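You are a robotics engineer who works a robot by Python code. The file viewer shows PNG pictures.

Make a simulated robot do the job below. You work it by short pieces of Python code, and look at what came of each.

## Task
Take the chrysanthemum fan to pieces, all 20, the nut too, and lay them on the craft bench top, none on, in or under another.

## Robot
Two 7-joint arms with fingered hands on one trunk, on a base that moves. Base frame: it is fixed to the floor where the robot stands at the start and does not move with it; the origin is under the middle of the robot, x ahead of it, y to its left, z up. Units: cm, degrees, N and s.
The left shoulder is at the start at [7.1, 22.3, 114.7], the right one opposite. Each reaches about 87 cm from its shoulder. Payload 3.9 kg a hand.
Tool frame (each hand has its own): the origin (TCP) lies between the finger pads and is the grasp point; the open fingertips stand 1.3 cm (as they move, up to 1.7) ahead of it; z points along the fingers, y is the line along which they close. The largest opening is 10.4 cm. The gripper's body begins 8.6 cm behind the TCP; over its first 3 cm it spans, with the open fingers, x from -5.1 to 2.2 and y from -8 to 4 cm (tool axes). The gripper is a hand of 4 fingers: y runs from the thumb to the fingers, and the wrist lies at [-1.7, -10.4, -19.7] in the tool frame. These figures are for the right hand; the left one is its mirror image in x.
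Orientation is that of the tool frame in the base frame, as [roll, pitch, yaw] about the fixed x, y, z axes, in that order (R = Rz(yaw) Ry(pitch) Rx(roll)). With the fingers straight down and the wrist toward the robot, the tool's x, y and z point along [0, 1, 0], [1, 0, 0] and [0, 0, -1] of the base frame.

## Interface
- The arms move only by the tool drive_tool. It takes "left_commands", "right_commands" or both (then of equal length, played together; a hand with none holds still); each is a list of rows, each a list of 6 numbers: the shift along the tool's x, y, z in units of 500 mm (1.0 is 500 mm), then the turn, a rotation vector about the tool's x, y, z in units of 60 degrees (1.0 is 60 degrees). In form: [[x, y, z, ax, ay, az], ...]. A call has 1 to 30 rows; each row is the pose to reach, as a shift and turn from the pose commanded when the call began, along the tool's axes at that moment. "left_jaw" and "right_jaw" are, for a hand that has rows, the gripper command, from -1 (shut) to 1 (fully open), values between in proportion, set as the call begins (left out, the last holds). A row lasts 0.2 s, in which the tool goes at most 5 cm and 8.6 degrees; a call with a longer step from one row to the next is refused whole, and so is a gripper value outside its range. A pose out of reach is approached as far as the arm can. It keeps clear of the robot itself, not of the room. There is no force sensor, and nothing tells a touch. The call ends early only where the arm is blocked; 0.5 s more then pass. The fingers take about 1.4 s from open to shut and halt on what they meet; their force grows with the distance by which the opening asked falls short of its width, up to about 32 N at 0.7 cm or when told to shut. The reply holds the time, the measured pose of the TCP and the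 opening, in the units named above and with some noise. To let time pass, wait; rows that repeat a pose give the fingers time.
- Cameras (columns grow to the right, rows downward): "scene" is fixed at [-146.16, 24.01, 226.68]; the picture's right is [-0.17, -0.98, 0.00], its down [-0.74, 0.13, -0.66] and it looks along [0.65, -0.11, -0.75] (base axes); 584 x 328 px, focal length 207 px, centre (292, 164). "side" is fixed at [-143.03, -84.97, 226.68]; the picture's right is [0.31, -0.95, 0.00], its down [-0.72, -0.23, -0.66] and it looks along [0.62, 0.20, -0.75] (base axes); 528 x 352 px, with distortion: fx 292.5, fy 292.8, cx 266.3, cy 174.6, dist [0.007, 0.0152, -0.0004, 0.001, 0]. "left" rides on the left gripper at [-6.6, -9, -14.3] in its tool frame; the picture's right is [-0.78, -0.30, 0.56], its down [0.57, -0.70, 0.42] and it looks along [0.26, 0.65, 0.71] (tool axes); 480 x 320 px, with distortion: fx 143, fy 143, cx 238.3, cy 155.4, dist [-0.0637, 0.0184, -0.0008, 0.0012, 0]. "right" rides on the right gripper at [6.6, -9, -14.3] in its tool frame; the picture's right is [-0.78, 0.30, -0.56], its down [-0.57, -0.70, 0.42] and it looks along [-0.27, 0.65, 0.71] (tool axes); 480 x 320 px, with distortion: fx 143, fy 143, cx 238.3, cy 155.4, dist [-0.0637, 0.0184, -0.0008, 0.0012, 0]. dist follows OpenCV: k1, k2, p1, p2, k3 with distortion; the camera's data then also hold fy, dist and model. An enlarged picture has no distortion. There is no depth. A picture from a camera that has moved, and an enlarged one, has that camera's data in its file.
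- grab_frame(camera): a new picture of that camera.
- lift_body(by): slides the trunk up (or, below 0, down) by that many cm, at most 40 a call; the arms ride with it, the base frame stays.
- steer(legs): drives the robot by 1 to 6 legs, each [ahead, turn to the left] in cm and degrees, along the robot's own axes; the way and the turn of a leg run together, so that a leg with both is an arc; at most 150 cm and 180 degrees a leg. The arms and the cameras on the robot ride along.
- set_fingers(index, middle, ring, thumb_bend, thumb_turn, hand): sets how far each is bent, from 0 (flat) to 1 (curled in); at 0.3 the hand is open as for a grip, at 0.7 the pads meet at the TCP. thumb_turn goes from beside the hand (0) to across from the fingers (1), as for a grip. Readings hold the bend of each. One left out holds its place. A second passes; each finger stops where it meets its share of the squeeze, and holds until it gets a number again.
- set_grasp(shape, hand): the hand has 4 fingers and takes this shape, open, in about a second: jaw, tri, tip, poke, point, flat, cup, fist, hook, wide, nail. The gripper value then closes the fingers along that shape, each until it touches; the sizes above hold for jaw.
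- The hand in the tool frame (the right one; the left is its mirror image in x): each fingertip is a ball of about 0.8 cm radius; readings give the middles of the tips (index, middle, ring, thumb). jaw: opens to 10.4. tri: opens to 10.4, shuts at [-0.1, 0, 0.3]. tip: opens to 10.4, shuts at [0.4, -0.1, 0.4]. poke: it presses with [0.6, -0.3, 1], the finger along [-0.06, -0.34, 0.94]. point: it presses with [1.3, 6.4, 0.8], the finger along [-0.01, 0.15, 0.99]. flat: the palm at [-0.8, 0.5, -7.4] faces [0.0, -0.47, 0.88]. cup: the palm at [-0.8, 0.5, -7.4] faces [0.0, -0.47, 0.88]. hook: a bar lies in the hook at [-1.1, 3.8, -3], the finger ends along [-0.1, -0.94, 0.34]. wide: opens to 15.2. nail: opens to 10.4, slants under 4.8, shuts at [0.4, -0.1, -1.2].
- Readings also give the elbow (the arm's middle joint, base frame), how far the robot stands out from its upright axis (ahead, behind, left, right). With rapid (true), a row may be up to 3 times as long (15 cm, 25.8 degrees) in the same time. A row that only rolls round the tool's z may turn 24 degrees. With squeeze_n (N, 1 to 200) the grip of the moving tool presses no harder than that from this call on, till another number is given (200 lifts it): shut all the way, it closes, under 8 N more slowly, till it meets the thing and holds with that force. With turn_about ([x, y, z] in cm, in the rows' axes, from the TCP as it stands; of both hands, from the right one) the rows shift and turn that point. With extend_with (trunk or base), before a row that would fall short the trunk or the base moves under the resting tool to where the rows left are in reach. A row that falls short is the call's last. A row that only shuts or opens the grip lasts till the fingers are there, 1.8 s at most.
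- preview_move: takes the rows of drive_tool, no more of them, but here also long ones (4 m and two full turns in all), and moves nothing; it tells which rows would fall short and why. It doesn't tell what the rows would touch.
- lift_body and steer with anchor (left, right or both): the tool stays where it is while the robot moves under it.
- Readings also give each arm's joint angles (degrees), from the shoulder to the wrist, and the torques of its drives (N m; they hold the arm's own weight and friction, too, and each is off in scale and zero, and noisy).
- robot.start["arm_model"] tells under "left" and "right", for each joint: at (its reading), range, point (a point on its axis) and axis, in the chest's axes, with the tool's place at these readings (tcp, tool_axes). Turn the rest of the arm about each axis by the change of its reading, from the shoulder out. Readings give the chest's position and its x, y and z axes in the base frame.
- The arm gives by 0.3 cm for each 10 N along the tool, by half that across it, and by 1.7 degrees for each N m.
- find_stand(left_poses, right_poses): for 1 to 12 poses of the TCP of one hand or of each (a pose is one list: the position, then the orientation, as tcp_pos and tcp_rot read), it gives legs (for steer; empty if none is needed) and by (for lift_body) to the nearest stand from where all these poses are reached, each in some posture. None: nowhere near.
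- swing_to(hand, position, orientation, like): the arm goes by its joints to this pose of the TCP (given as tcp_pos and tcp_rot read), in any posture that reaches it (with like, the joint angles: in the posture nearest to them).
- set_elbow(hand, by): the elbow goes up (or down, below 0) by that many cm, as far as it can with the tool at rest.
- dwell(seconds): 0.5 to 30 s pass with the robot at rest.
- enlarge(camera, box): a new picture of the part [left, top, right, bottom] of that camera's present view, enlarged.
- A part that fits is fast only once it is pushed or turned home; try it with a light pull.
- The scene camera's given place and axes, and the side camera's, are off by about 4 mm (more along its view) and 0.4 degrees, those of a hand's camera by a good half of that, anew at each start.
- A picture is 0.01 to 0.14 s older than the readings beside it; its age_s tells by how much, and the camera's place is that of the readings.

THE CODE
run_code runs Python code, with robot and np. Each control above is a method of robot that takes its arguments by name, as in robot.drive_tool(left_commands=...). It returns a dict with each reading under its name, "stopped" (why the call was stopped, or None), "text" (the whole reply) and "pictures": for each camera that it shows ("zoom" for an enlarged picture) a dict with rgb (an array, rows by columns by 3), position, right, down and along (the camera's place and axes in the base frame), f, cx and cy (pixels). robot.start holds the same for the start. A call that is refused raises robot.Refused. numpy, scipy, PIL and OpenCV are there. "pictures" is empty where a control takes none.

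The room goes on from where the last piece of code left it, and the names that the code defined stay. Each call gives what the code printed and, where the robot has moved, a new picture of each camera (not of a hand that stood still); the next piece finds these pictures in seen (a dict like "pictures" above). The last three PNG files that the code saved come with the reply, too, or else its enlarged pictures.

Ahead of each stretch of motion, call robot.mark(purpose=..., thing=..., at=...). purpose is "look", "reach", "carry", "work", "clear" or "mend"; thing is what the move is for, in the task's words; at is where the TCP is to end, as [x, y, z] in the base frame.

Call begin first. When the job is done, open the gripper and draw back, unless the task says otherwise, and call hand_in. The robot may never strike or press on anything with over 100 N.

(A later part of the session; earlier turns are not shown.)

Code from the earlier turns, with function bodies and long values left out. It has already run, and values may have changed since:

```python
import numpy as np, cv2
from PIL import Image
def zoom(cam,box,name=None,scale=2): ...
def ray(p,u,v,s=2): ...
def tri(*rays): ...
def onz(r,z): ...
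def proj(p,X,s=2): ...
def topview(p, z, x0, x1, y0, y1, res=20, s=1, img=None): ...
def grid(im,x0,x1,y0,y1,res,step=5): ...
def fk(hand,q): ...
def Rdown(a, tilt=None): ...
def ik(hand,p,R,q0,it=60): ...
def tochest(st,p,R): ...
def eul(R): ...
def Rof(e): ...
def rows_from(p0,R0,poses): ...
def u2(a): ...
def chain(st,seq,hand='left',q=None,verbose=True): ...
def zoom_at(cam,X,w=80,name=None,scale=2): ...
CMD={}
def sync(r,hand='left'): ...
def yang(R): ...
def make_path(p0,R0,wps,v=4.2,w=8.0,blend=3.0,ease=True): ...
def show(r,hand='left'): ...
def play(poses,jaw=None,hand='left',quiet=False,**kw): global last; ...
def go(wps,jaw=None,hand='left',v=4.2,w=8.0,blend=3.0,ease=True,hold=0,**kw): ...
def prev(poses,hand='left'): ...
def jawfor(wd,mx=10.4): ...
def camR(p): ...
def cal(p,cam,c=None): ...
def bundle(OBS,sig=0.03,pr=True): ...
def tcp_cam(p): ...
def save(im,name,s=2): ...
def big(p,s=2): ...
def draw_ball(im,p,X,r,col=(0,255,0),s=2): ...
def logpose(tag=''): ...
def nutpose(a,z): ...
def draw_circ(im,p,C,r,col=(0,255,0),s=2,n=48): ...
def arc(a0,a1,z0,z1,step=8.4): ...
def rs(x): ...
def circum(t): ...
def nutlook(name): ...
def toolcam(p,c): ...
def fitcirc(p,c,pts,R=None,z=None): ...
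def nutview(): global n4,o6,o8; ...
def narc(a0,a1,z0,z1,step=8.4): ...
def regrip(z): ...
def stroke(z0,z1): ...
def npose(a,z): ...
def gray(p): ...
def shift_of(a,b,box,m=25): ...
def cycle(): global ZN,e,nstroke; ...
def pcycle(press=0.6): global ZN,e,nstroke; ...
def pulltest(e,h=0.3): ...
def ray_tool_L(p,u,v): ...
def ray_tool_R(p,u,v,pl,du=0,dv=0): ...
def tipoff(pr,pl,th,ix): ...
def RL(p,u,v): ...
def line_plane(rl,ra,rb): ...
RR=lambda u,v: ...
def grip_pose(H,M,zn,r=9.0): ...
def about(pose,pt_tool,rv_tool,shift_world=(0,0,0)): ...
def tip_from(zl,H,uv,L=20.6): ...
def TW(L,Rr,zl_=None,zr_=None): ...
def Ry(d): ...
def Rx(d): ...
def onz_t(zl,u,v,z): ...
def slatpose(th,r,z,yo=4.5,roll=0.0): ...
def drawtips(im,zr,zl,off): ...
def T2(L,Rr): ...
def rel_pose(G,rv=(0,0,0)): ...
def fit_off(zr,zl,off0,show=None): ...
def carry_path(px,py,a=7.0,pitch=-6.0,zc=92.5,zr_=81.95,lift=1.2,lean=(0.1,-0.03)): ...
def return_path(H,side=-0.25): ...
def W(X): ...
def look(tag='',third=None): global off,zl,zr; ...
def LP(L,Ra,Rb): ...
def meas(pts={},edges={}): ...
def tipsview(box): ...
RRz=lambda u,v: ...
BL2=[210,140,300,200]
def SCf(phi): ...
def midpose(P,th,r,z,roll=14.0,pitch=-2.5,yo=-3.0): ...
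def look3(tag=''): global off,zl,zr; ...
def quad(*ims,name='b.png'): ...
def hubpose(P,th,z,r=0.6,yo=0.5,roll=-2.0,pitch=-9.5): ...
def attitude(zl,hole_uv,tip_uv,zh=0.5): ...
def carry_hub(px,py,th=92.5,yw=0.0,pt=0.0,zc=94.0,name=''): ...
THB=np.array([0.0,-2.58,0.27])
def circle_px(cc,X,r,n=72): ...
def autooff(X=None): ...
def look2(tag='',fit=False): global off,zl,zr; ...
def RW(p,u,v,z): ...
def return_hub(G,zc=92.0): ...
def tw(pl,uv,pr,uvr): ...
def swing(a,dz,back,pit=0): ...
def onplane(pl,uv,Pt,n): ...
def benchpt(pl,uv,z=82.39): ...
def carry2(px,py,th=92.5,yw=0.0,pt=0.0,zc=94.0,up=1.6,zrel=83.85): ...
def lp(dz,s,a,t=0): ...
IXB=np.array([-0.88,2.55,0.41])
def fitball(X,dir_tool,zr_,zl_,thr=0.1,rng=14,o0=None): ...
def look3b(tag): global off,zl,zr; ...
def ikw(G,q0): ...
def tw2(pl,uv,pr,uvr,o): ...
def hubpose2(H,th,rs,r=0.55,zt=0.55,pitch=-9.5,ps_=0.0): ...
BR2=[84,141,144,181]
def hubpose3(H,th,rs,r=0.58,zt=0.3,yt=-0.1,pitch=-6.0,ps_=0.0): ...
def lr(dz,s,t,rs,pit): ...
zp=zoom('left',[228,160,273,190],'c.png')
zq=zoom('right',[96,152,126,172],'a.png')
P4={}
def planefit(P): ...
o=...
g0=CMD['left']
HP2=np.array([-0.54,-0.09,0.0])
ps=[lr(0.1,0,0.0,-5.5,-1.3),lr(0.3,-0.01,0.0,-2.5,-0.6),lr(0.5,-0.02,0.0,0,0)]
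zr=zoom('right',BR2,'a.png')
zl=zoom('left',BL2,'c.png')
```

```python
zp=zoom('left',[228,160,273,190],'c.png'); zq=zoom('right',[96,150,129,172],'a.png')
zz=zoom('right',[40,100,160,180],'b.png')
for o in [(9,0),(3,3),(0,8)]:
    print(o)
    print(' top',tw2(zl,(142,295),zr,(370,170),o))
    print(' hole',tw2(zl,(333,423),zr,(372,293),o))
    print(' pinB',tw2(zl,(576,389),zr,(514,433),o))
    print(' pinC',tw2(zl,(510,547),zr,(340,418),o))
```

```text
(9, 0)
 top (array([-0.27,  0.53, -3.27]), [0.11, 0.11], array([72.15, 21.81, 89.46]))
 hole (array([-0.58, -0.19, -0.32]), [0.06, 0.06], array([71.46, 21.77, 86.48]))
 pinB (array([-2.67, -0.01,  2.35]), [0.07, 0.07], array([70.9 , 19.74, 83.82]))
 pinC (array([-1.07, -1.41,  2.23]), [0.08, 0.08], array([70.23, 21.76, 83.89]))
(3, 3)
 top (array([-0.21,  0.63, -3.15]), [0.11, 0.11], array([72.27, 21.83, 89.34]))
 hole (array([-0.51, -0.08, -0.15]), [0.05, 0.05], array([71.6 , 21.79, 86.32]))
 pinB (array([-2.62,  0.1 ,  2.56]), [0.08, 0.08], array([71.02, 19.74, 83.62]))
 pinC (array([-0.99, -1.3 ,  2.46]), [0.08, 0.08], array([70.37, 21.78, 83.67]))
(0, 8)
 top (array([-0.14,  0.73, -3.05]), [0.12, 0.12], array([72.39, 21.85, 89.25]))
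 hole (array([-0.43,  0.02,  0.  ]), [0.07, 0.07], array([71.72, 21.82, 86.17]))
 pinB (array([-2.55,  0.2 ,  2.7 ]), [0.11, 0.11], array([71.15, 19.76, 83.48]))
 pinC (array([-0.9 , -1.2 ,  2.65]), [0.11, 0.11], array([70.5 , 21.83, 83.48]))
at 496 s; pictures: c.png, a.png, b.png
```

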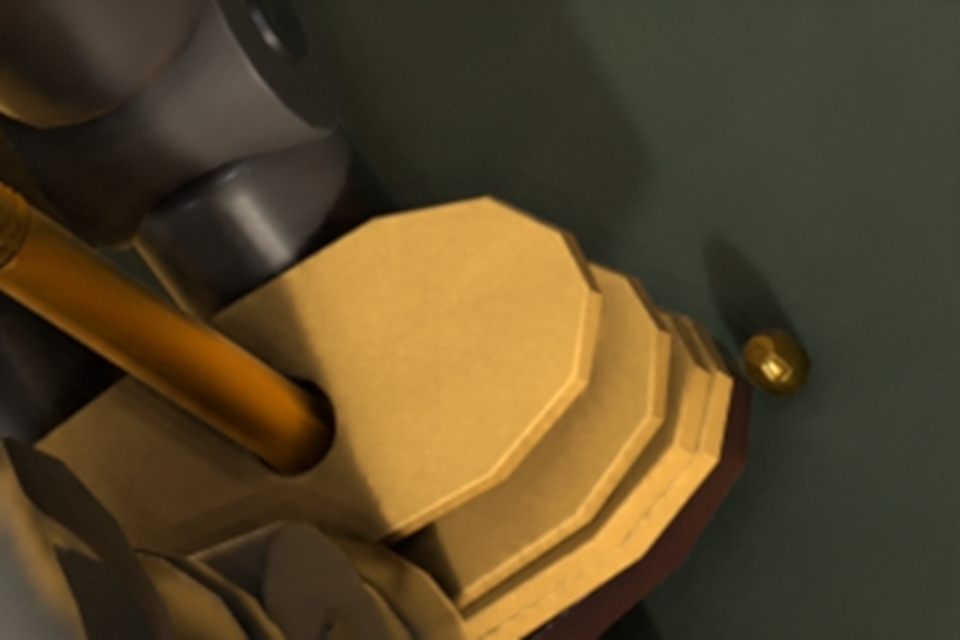

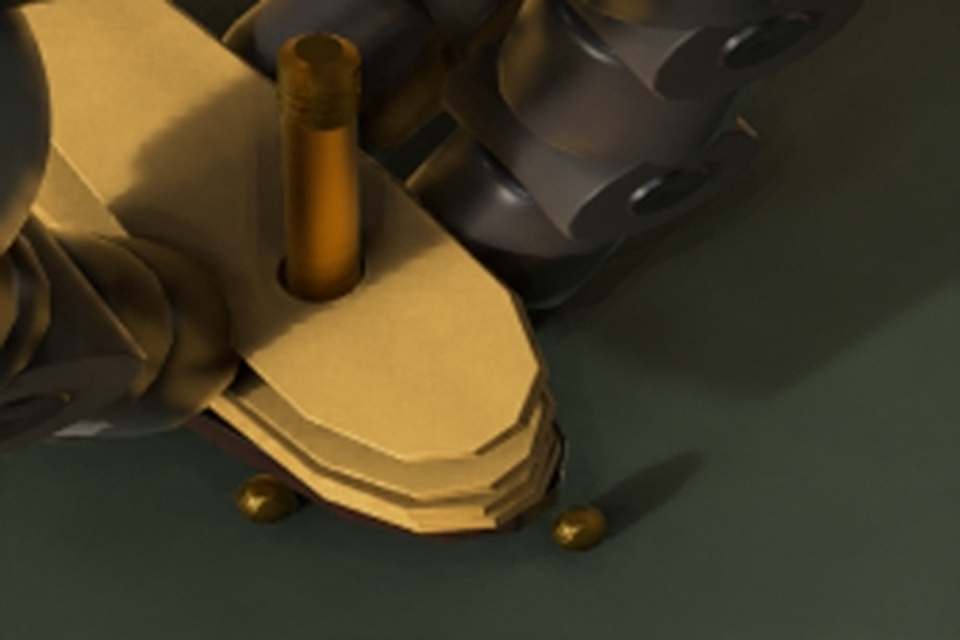

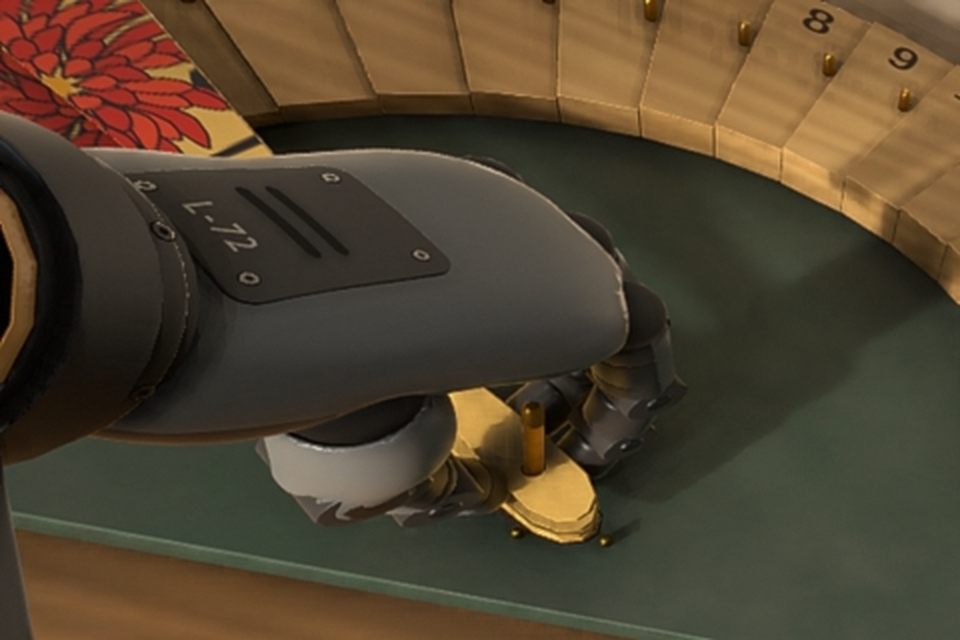

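```python
G=lr(0.45,-0.02,0.08,0,0)
robot.mark(purpose='mend',thing='slat 4',at=[float(v) for v in G[0]])
play([G]*4,squeeze_n=2.5)
logpose('l')
zr=zoom('right',BR2,'a.png'); zl=zoom('left',BL2,'c.png'); zl2=zoom('left',[130,150,310,270],'b.png')
```

```text
t 496.8 stop None pos [72.02, 22.16, 86.17] rot [178.0, 0.0, 67.1] w 0.99 tips [[-0.81, 1.37, 0.4], [1.03, 1.27, 0.37], [3.04, -0.67, -5.94], [0.0, -1.39, 0.32]] q [10.9, 56.8, -36.0, 123.5, 24.1, -61.4, 45.6] cz 120.67
l cmd [71.95 22.19 86.12] read-cmd [ 0.07 -0.03  0.05] cam-cmd [0.08 0.02 0.13] rot [-0.02  0.16  0.14]
at 497 s; pictures: scene, side, a.png, c.png, b.png
```

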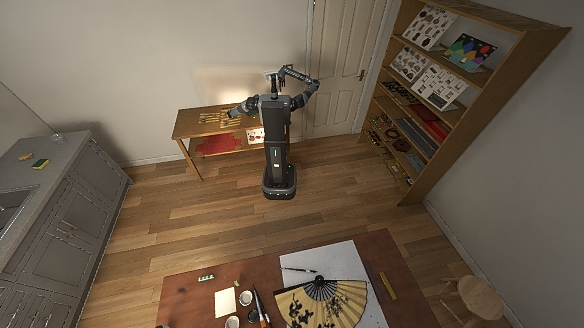

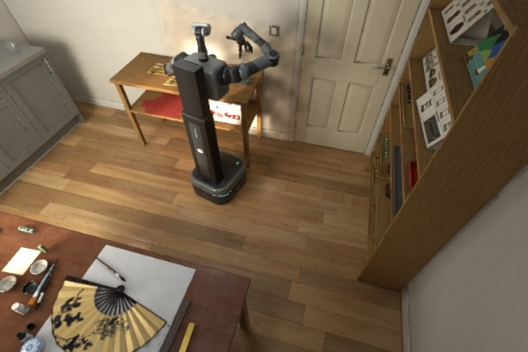

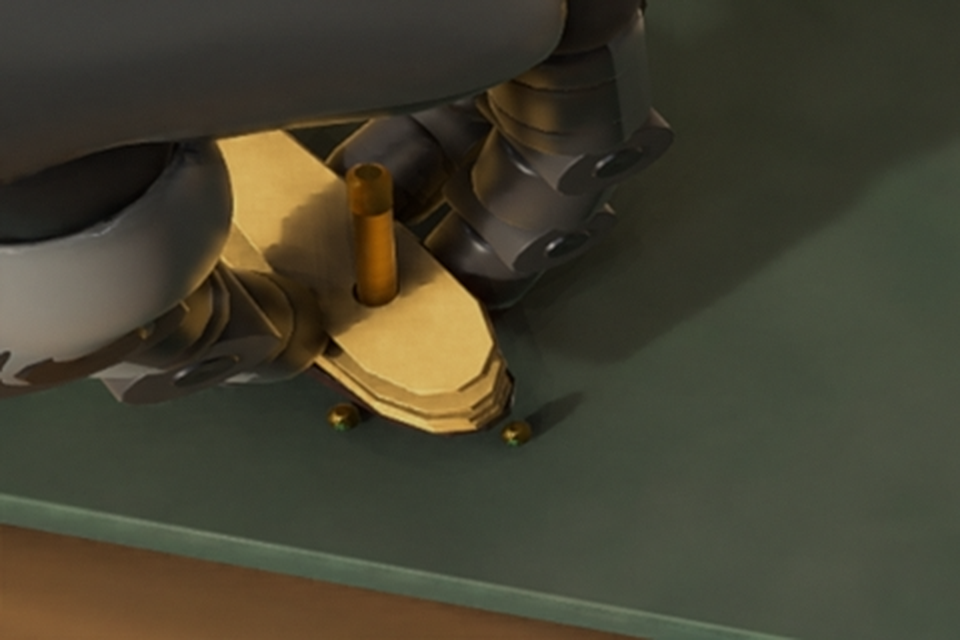

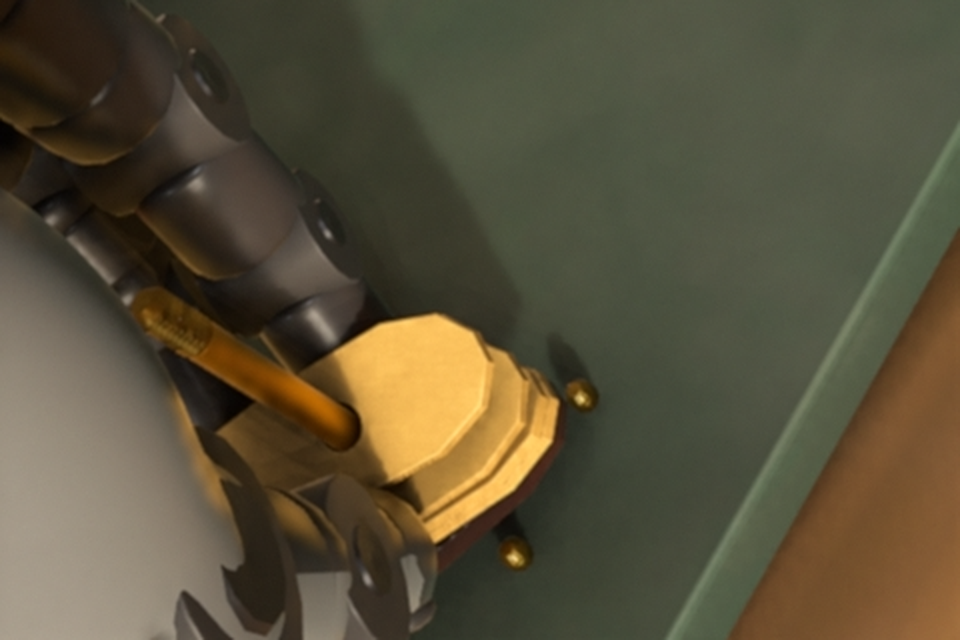

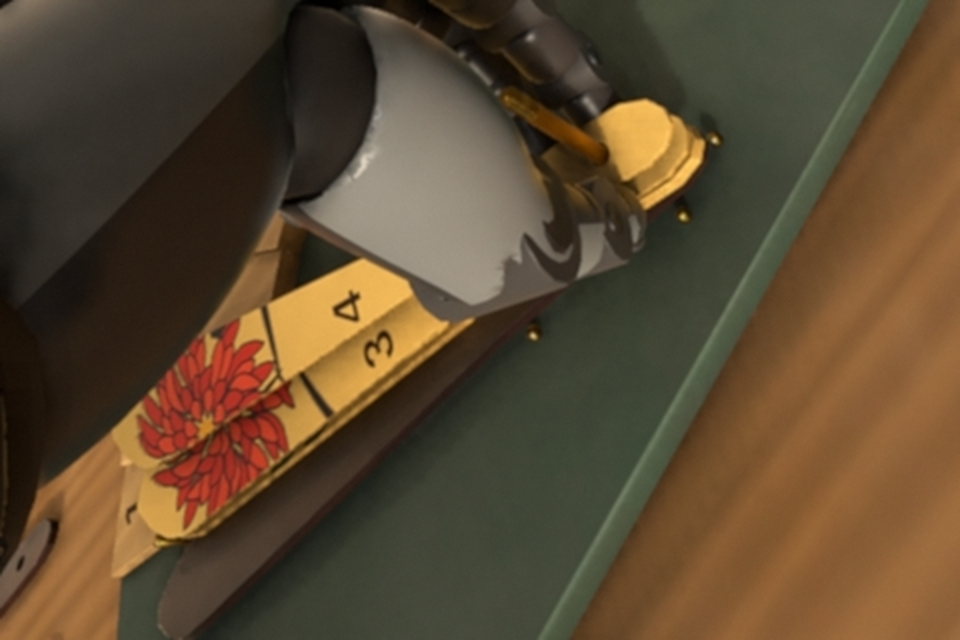

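```python
for o in [(3,3),(0,8),(6,2)]:
    print(o)
    print(' top',tw2(zl,(148,305),zr,(370,174),o))
    print(' hole',tw2(zl,(337,427),zr,(376,292),o))
    print(' pinB',tw2(zl,(581,395),zr,(516,433),o))
    print(' pinC',tw2(zl,(514,552),zr,(343,417),o))
attitude(zl2,(597,152),(122,452),zh=-0.1)
attitude(zl2,(597+12,152+10),(140,505),zh=0.75)
zt_=zoom('left',[140,215,200,255],'c.png')
zz=zoom('right',[10,70,100,130],'b.png')
```

```text
(3, 3)
 top (array([-0.24,  0.55, -3.05]), [0.06, 0.06], array([72.26, 21.8 , 89.19]))
 hole (array([-0.5 , -0.07,  0.  ]), [0.03, 0.03], array([71.69, 21.76, 86.12]))
 pinB (array([-2.61,  0.1 ,  2.76]), [0.07, 0.07], array([71.11, 19.71, 83.37]))
 pinC (array([-0.96, -1.29,  2.67]), [0.07, 0.07], array([70.47, 21.77, 83.41]))
(0, 8)
 top (array([-0.16,  0.65, -2.94]), [0.08, 0.08], array([72.39, 21.83, 89.08]))
 hole (array([-0.42,  0.03,  0.15]), [0.05, 0.05], array([71.82, 21.79, 85.97]))
 pinB (array([-2.54,  0.19,  2.91]), [0.1, 0.1], array([71.22, 19.74, 83.22]))
 pinC (array([-0.86, -1.19,  2.86]), [0.09, 0.09], array([70.61, 21.82, 83.22]))
(6, 2)
 top (array([-0.26,  0.51, -3.1 ]), [0.07, 0.07], array([72.22, 21.79, 89.24]))
 hole (array([-0.53, -0.11, -0.08]), [0.03, 0.03], array([71.64, 21.75, 86.2 ]))
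 pinB (array([-2.63,  0.04,  2.66]), [0.07, 0.07], array([71.04, 19.72, 83.46]))
 pinC (array([-0.99, -1.34,  2.56]), [0.07, 0.07], array([70.41, 21.77, 83.52]))
hole [-0.57 -0.09 -0.1 ] tip [19.99  0.93  0.73] yaw 2.8 tip down 2.3
hole [-0.42  0.01  0.75] tip [20.15 -0.63  1.6 ] yaw -1.8 tip down 2.4
at 497 s; pictures: c.png, b.png
```

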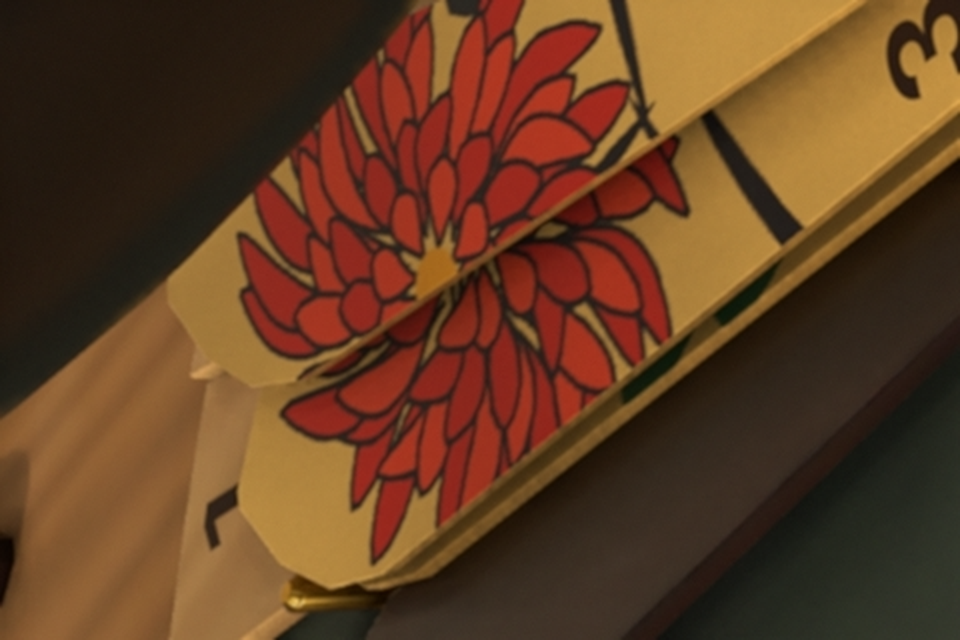

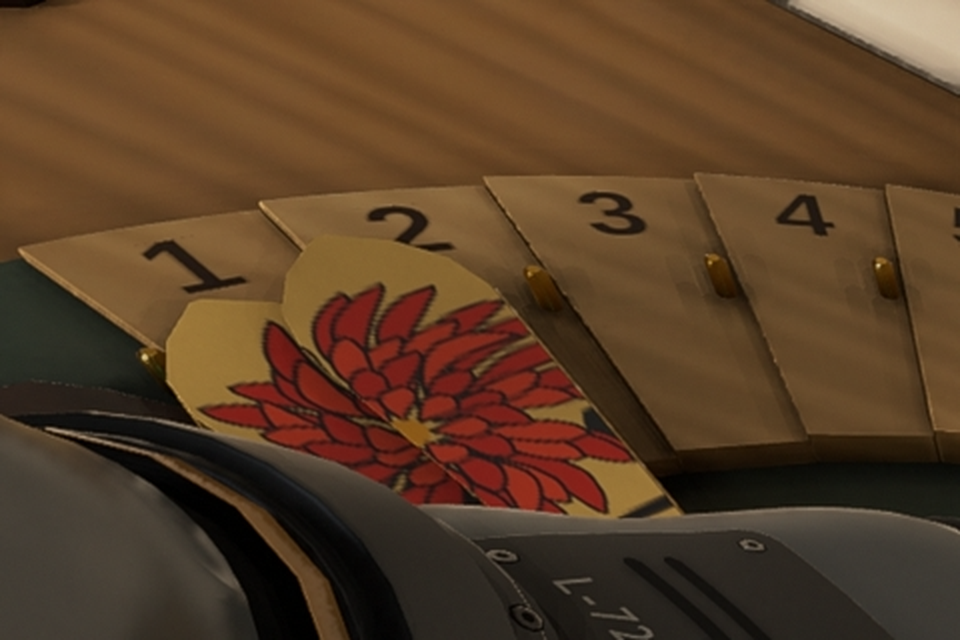

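```python
HP2=np.array([-0.53,-0.09,0.05]); g0=CMD['left']; H0=g0[0]+g0[1]@HP2; print(H0)
def hp(H,th_,rs,pit):
    R=Rdown(th_-90)@Rx(rs)@Ry(pit)@Rx(-2); return (np.array(H)-R@HP2,R)
Ht=np.array([71.58,21.70,H0[2]])
ps=[hp(H0,67,0,0),hp(H0*0.7+Ht*0.3,67,-1.5,2.5),hp(H0*0.35+Ht*0.65,66.5,-3,5),hp(Ht,65,-4.5,7.5)]
print(prev(ps+[hp(Ht,a,-4.5,7.5) for a in (58,51,44,37,33)]))
robot.mark(purpose='mend',thing='slat 4',at=[float(v) for v in ps[-1][0]])
play(ps,squeeze_n=6)
logpose('l')
zr=zoom('right',BR2,'a.png'); zl=zoom('left',BL2,'c.png'); zl2=zoom('left',[130,150,310,270],'b.png')
```

```text
[71.65951399 21.73738211 86.06857915]
every row is in reach
left fingertips at the last pose, as now bent (base frame): [[72.2, 20.4, 85.9], [73.7, 21.4, 86.1], [73.2, 24.2, 92.3], [71.4, 23.1, 85.8]]
t 498.0 stop None pos [71.82, 22.28, 86.23] rot [173.6, -7.5, 65.5] w 1.12 tips [[-0.81, 1.2, 0.38], [1.11, 1.2, 0.3], [3.03, -0.45, -6.38], [-0.01, -1.32, 0.19]] q [9.7, 55.9, -39.4, 124.7, 11.7, -61.6, 46.3] cz 120.67
l cmd [71.87 22.14 86.2 ] read-cmd [-0.05  0.14  0.03] cam-cmd [ 0.07 -0.05  0.13] rot [ 0.16  0.15 -0.04]
at 498 s; pictures: scene, left, side, a.png, c.png, b.png
```

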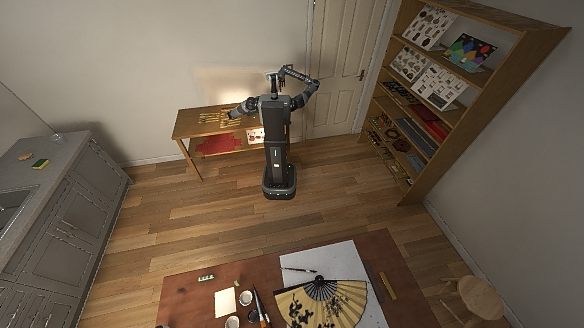

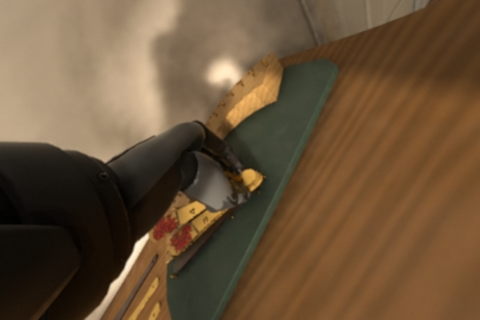

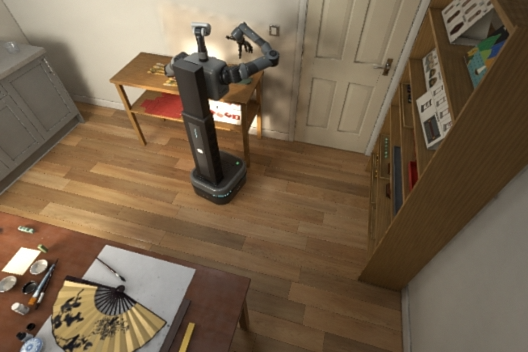

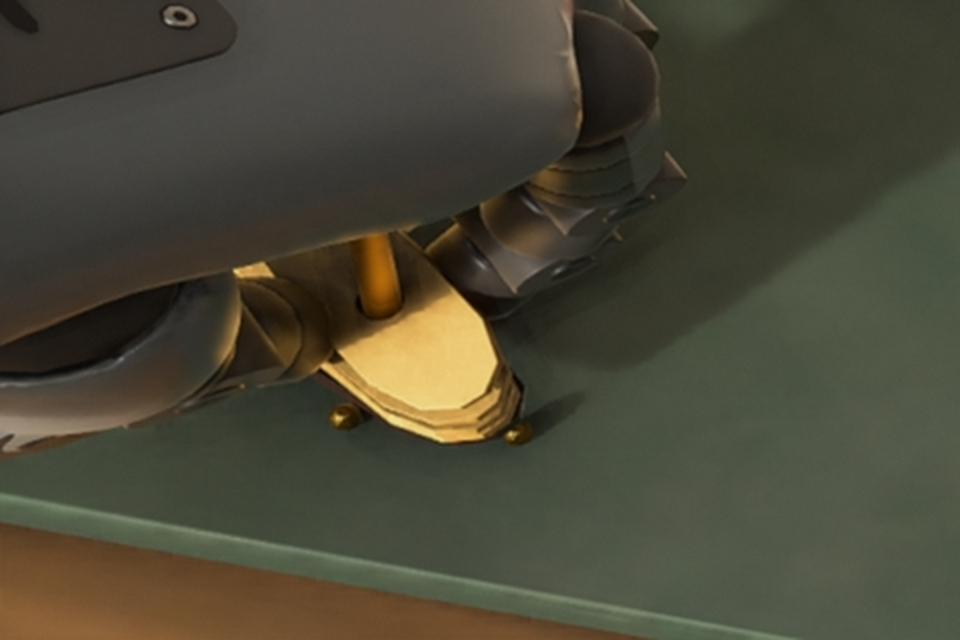

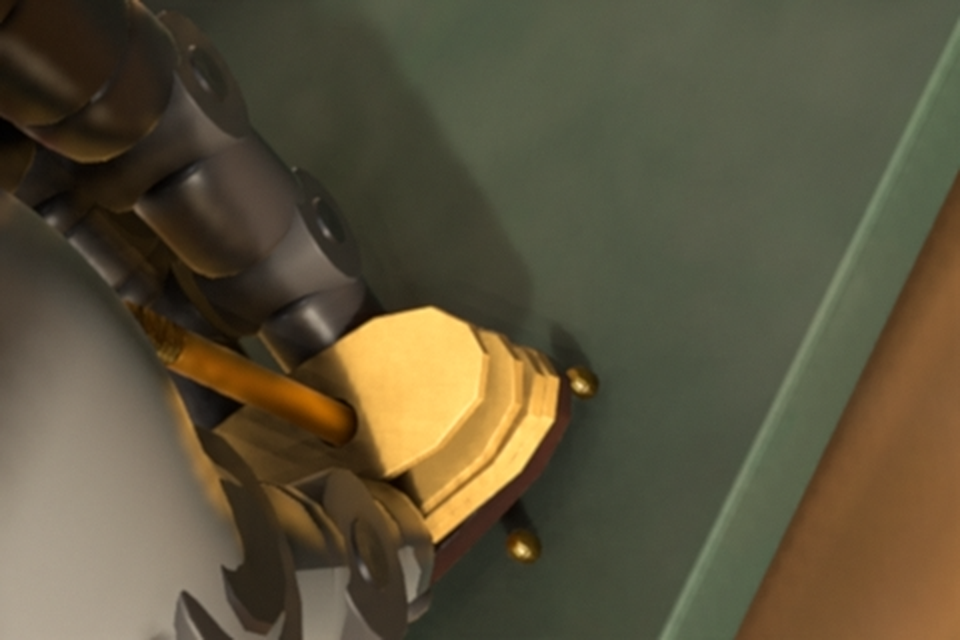

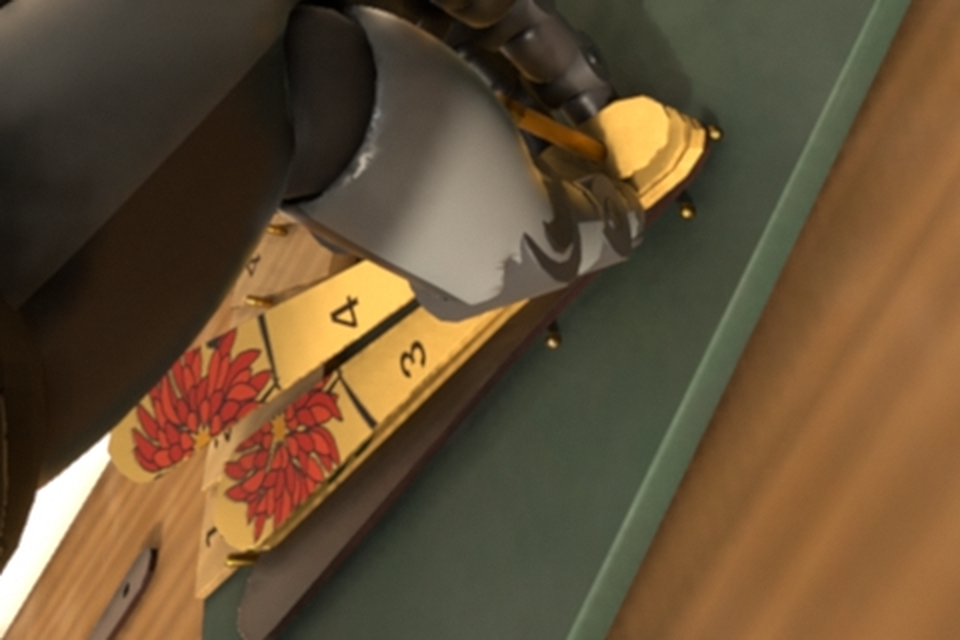

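```python
Ht2=np.array([71.55,21.78,Ht[2]])
ths=[61,55,49,43,38,35]
ps=[hp(Ht+(Ht2-Ht)*min(1,(i+1)/3),a,-4.5+0.4*(i+1),7.5) for i,a in enumerate(ths)]
robot.mark(purpose='mend',thing='slat 4',at=[float(v) for v in ps[-1][0]])
play(ps)
logpose('l')
zr=zoom('right',BR2,'a.png'); zl=zoom('left',BL2,'c.png'); zl2=zoom('left',[130,150,310,270],'b.png')
```

```text
t 499.6 stop None pos [72.08, 22.03, 86.19] rot [175.8, -7.5, 35.3] w 0.89 tips [[-0.8, 1.11, 0.43], [1.06, 1.16, 0.29], [2.98, -0.56, -6.24], [0.06, -1.2, 0.21]] q [17.7, 70.2, -42.8, 123.1, 44.4, -41.0, 13.6] cz 120.67
l cmd [72.02 22.01 86.19] read-cmd [ 0.06  0.02 -0.  ] cam-cmd [0.12 0.11 0.14] rot [-0.07 -0.08  0.11]
at 500 s; pictures: scene, left, side, a.png, c.png, b.png
```

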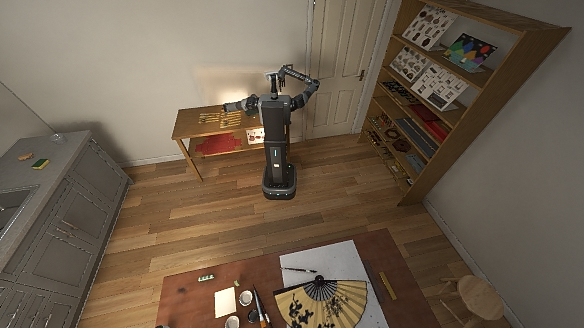

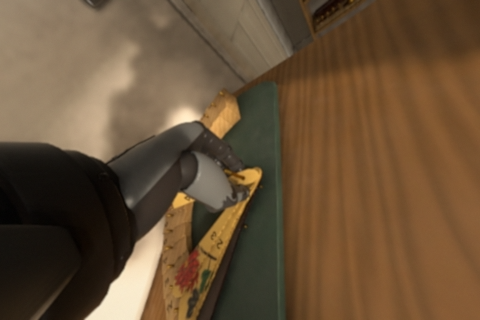

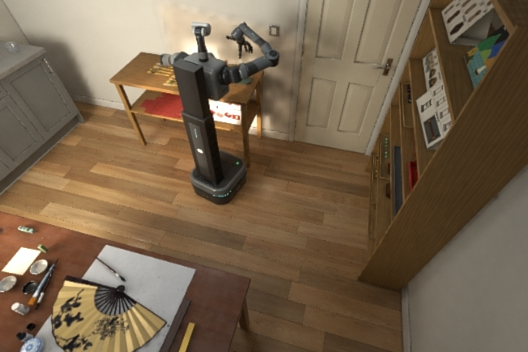

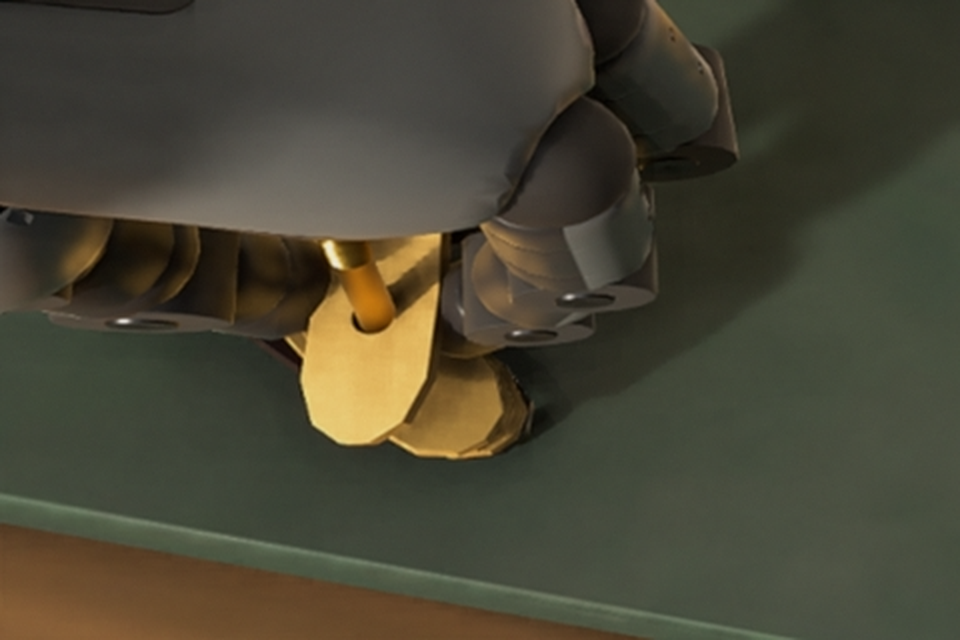

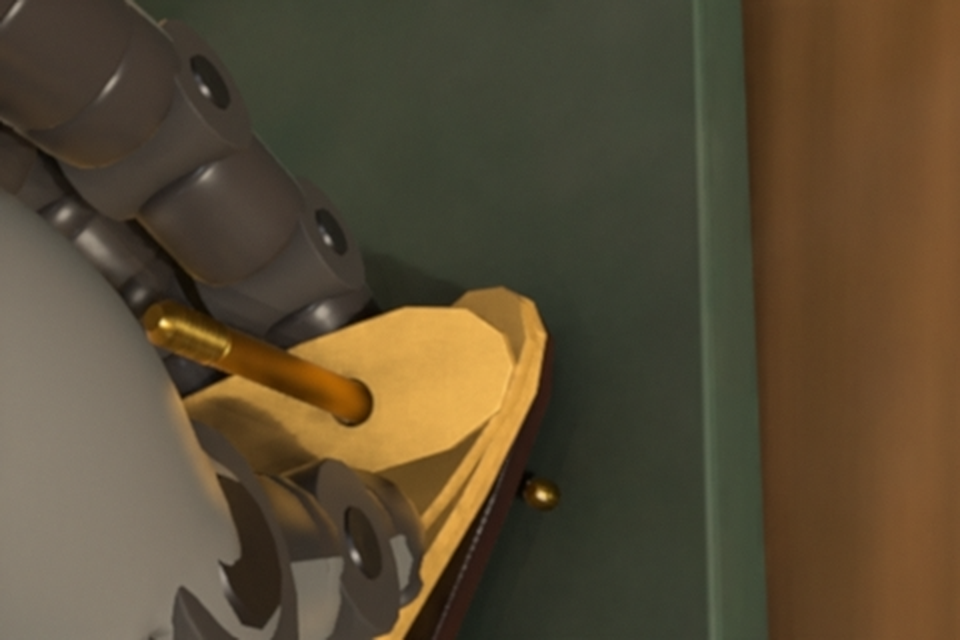

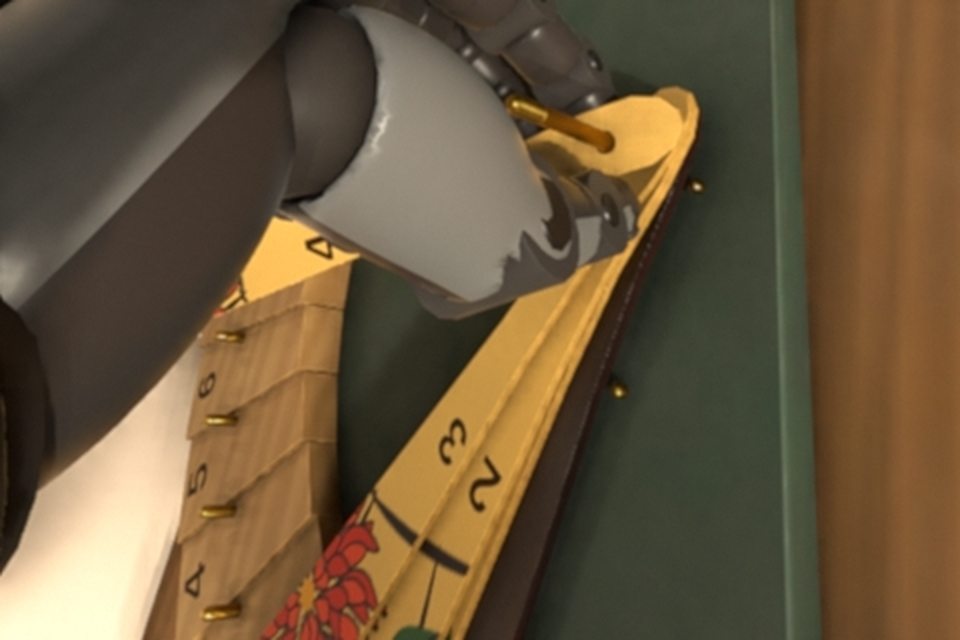

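```python
zp=zoom('left',[222,160,273,194],'c.png'); zq=zoom('right',[96,152,126,172],'a.png')
zz=zoom('right',[10,60,160,180],'b.png')
for o in [(3,3),(0,8),(6,2)]:
    print(o)
    print(' top',tw2(zl,(155,325),zr,(340,228),o))
    print(' hole',tw2(zl,(350,402),zr,(373,318),o))
```

```text
(3, 3)
 top (array([-0.41,  0.17, -3.15]), [0.03, 0.03], array([71.32, 21.58, 89.27]))
 hole (array([-0.93, -0.  , -0.18]), [0.05, 0.05], array([71.24, 21.47, 86.25]))
(0, 8)
 top (array([-0.35,  0.21, -3.1 ]), [0.0, 0.0], array([71.4 , 21.59, 89.23]))
 hole (array([-0.87,  0.04, -0.12]), [0.01, 0.01], array([71.32, 21.48, 86.2 ]))
(6, 2)
 top (array([-0.43,  0.15, -3.18]), [0.03, 0.03], array([71.29, 21.59, 89.29]))
 hole (array([-0.95, -0.03, -0.22]), [0.05, 0.05], array([71.2 , 21.49, 86.29]))
at 500 s; pictures: c.png, a.png, b.png
```

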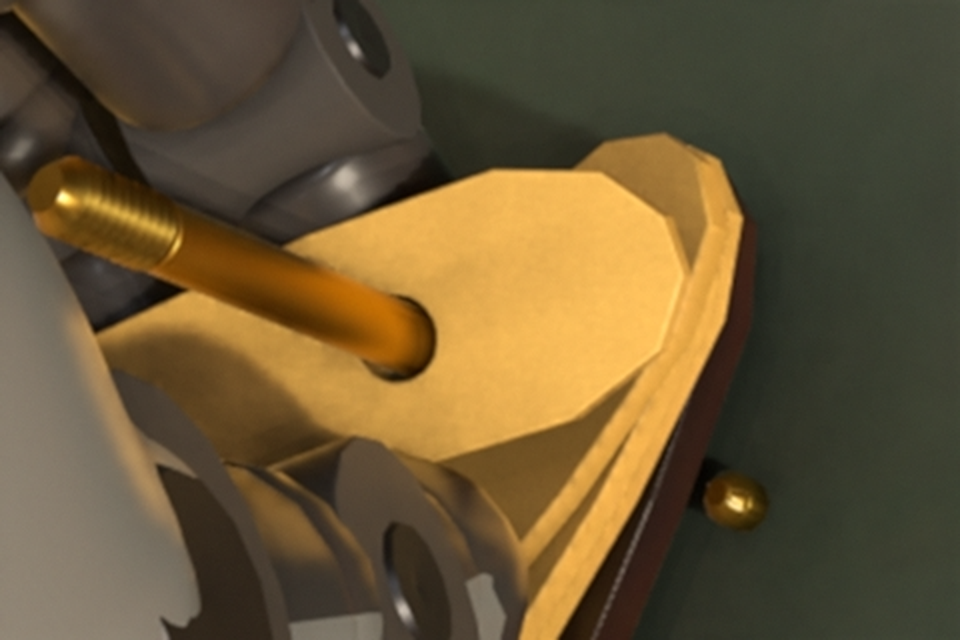

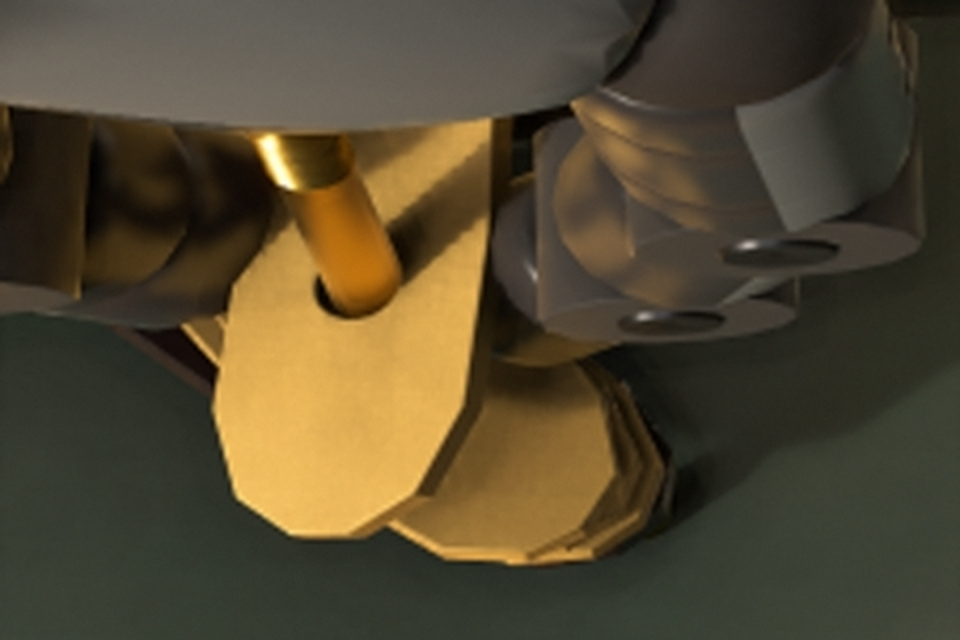

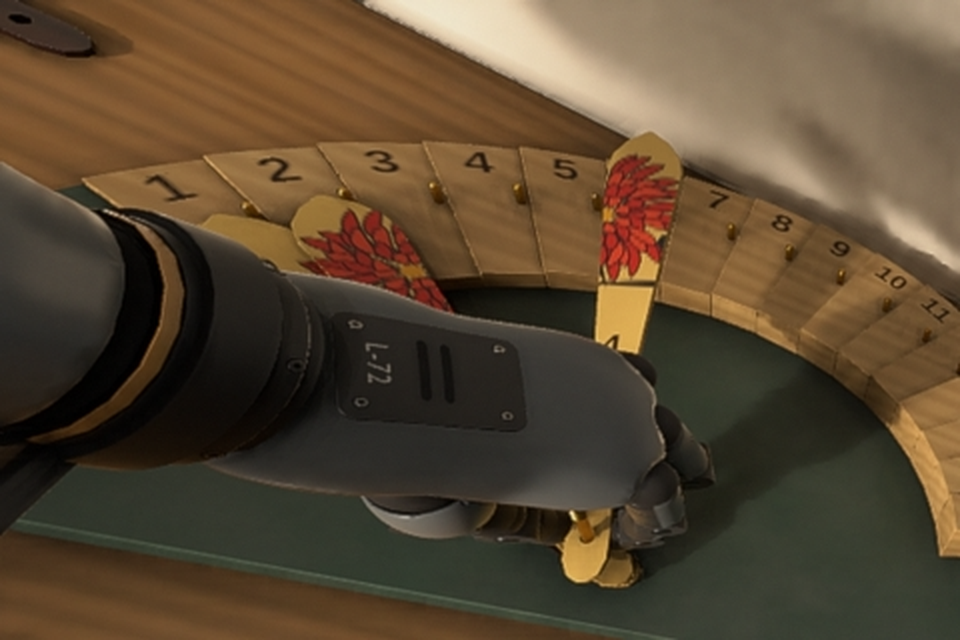

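```python
HP2=np.array([-0.9,0.0,-0.05]); g0=CMD['left']; H0=g0[0]+g0[1]@HP2; print(H0)
ps=[hp(H0,35,-1.5,5),hp(H0+[0,0,-0.05],35,-1,2.5),hp(H0+[0,0,-0.1],35,0,1)]
robot.mark(purpose='mend',thing='slat 4',at=[float(v) for v in ps[-1][0]])
play(ps,quiet=True)
G=CMD['left']
e4=np.r_[u2(31),0]
R1=Rdown(31-90)@Rx(2)@Ry(-3)
ps=[G,G,G,(G[0]+[0,0,0.3],G[1]),(G[0]+e4*0.6+[0,0,0.7],hp(H0,33,1,-1)[1]),(G[0]+e4*1.8+[0,0,0.9],R1),(G[0]+e4*3.0+[0,0,0.9],R1),(G[0]+e4*3.5+[0,0,0.9],R1)]
robot.mark(purpose='mend',thing='slat 4',at=[float(v) for v in ps[-1][0]])
play(ps,jaw=jawfor(3.6))
logpose('l')
zr=zoom('right',[75,125,150,175],'a.png'); zl=zoom('left',[200,130,320,210],'c.png'); zz=zoom('right',[10,60,160,180],'b.png')
```

```text
[71.28690772 21.49272065 86.12561447]
t 504.1 stop None pos [75.08, 23.75, 86.97] rot [-178.3, 3.1, 31.2] w 3.54 tips [[-0.85, 2.61, 0.36], [1.18, 2.58, 0.39], [2.99, -0.67, -5.41], [-0.01, -2.64, 0.29]] q [31.2, 70.7, -44.8, 110.9, 78.5, -47.6, -6.8] cz 120.64
l cmd [75.03 23.81 86.89] read-cmd [ 0.05 -0.06  0.08] cam-cmd [0.16 0.01 0.17] rot [-0.46 -0.04  0.23]
at 504 s; pictures: scene, left, side, a.png, c.png, b.png
```

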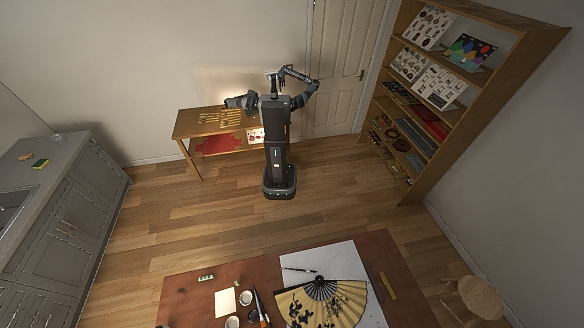

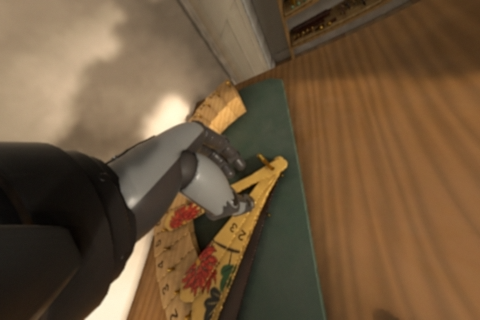

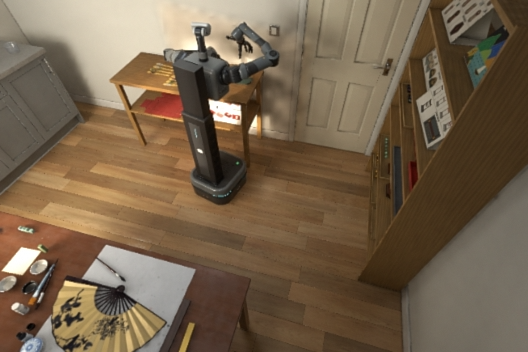

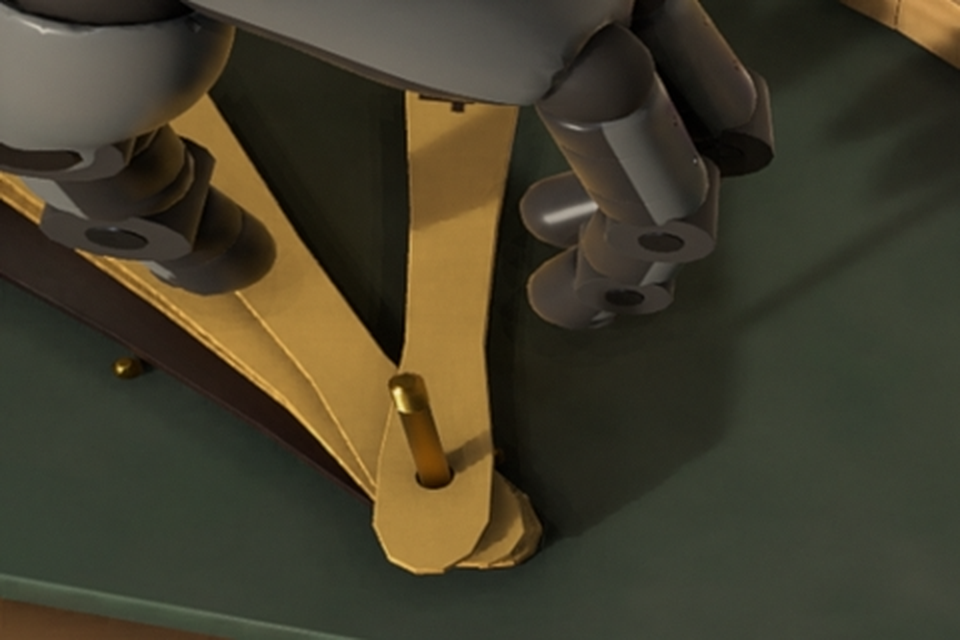

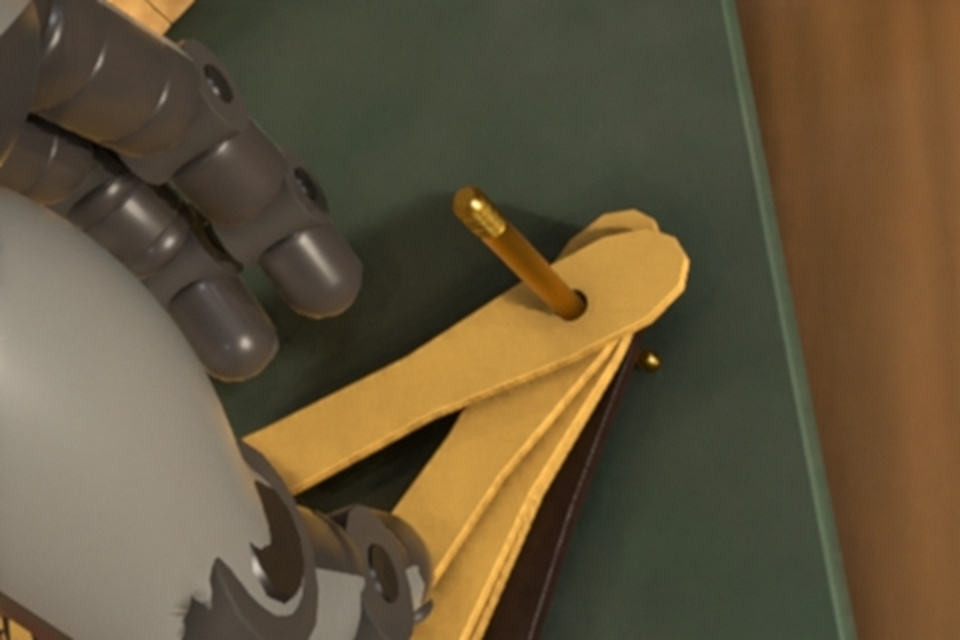

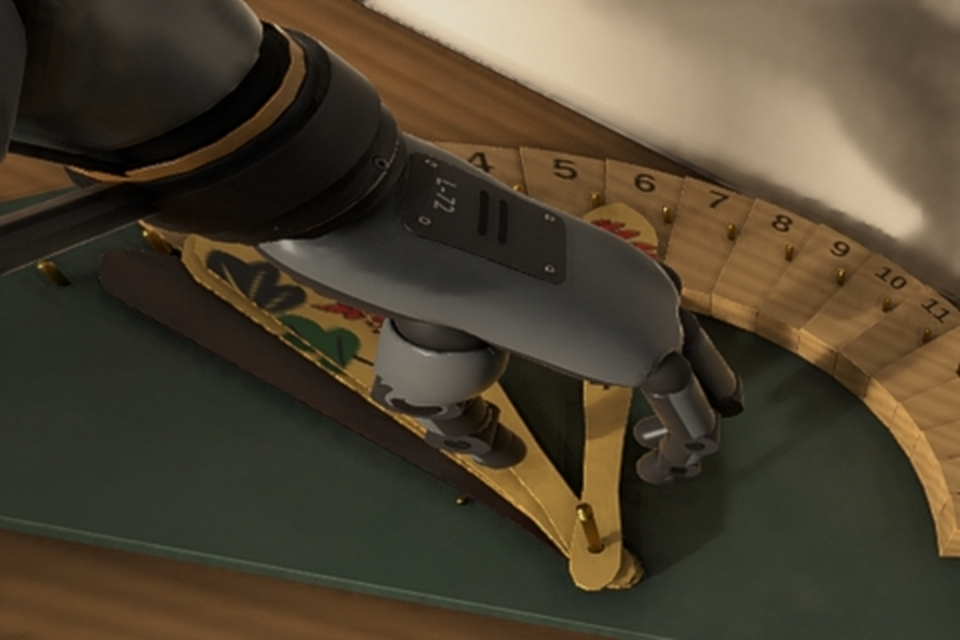

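```python
zlW=zl; zrW=zr
zl=zoom('left',BL2); zr=zoom('right',[80,120,140,160],'b.png')
ft=fitball(THB,[-0.25,0.7,0.4],zr,zl,0.3,o0=np.array([0.,3.])); fi=fitball(IXB,[0,-0.8,0.5],zr,zl,0.3,o0=np.array([0.,3.])); print(ft,fi)
im=np.array(Image.fromarray(zr['rgb']).resize((960,640),Image.LANCZOS)); pc,Rc=tcp_cam(zl)
for X,o in ((THB,ft[1]),(IXB,fi[1])):
    cc=dict(cal(zr,'right')); cc['cx']+=o[0]/2; cc['cy']+=o[1]/2; draw_ball(im,cc,pc+Rc@X,0.8)
Image.fromarray(im).save('b.png')
o=(ft[1]+fi[1])/2
for k,(a,b) in {'thumb IP pivot':((378,572),(115,238)),'index DIP':((305,183),(625,297)),'index PIP':((217,82),(661,241)),'hole':((570,304),(434,475)),'top':((466,200),(405,382)),'pinmid':((0,0),(127,367))}.items():
    print(k,tw2(zlW,a,zrW,b,o))
```

```text
(np.float64(28.0), array([-8., 14.])) (np.float64(27.924822678825418), array([ 0., 12.]))
thumb IP pivot (array([-0.95, -3.59, -1.55]), [0.01, 0.01], array([72.46, 26.39, 88.61]))
index DIP (array([-1.74,  3.34, -0.73]), [0.05, 0.05], array([75.3 , 20.05, 87.59]))
index PIP (array([-1.94,  3.9 , -3.21]), [0.05, 0.05], array([75.58, 19.46, 90.06]))
hole (array([-4.19,  0.26,  2.11]), [0.03, 0.03], array([71.44, 21.43, 85.  ]))
top (array([-4.29,  0.13, -2.  ]), [0.03, 0.03], array([71.55, 21.48, 89.11]))
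pinmid (array([-5.62, -2.47, -9.44]), [2.1, 2.1], array([69.54, 23.  , 96.69]))
at 504 s; pictures: b.png
```

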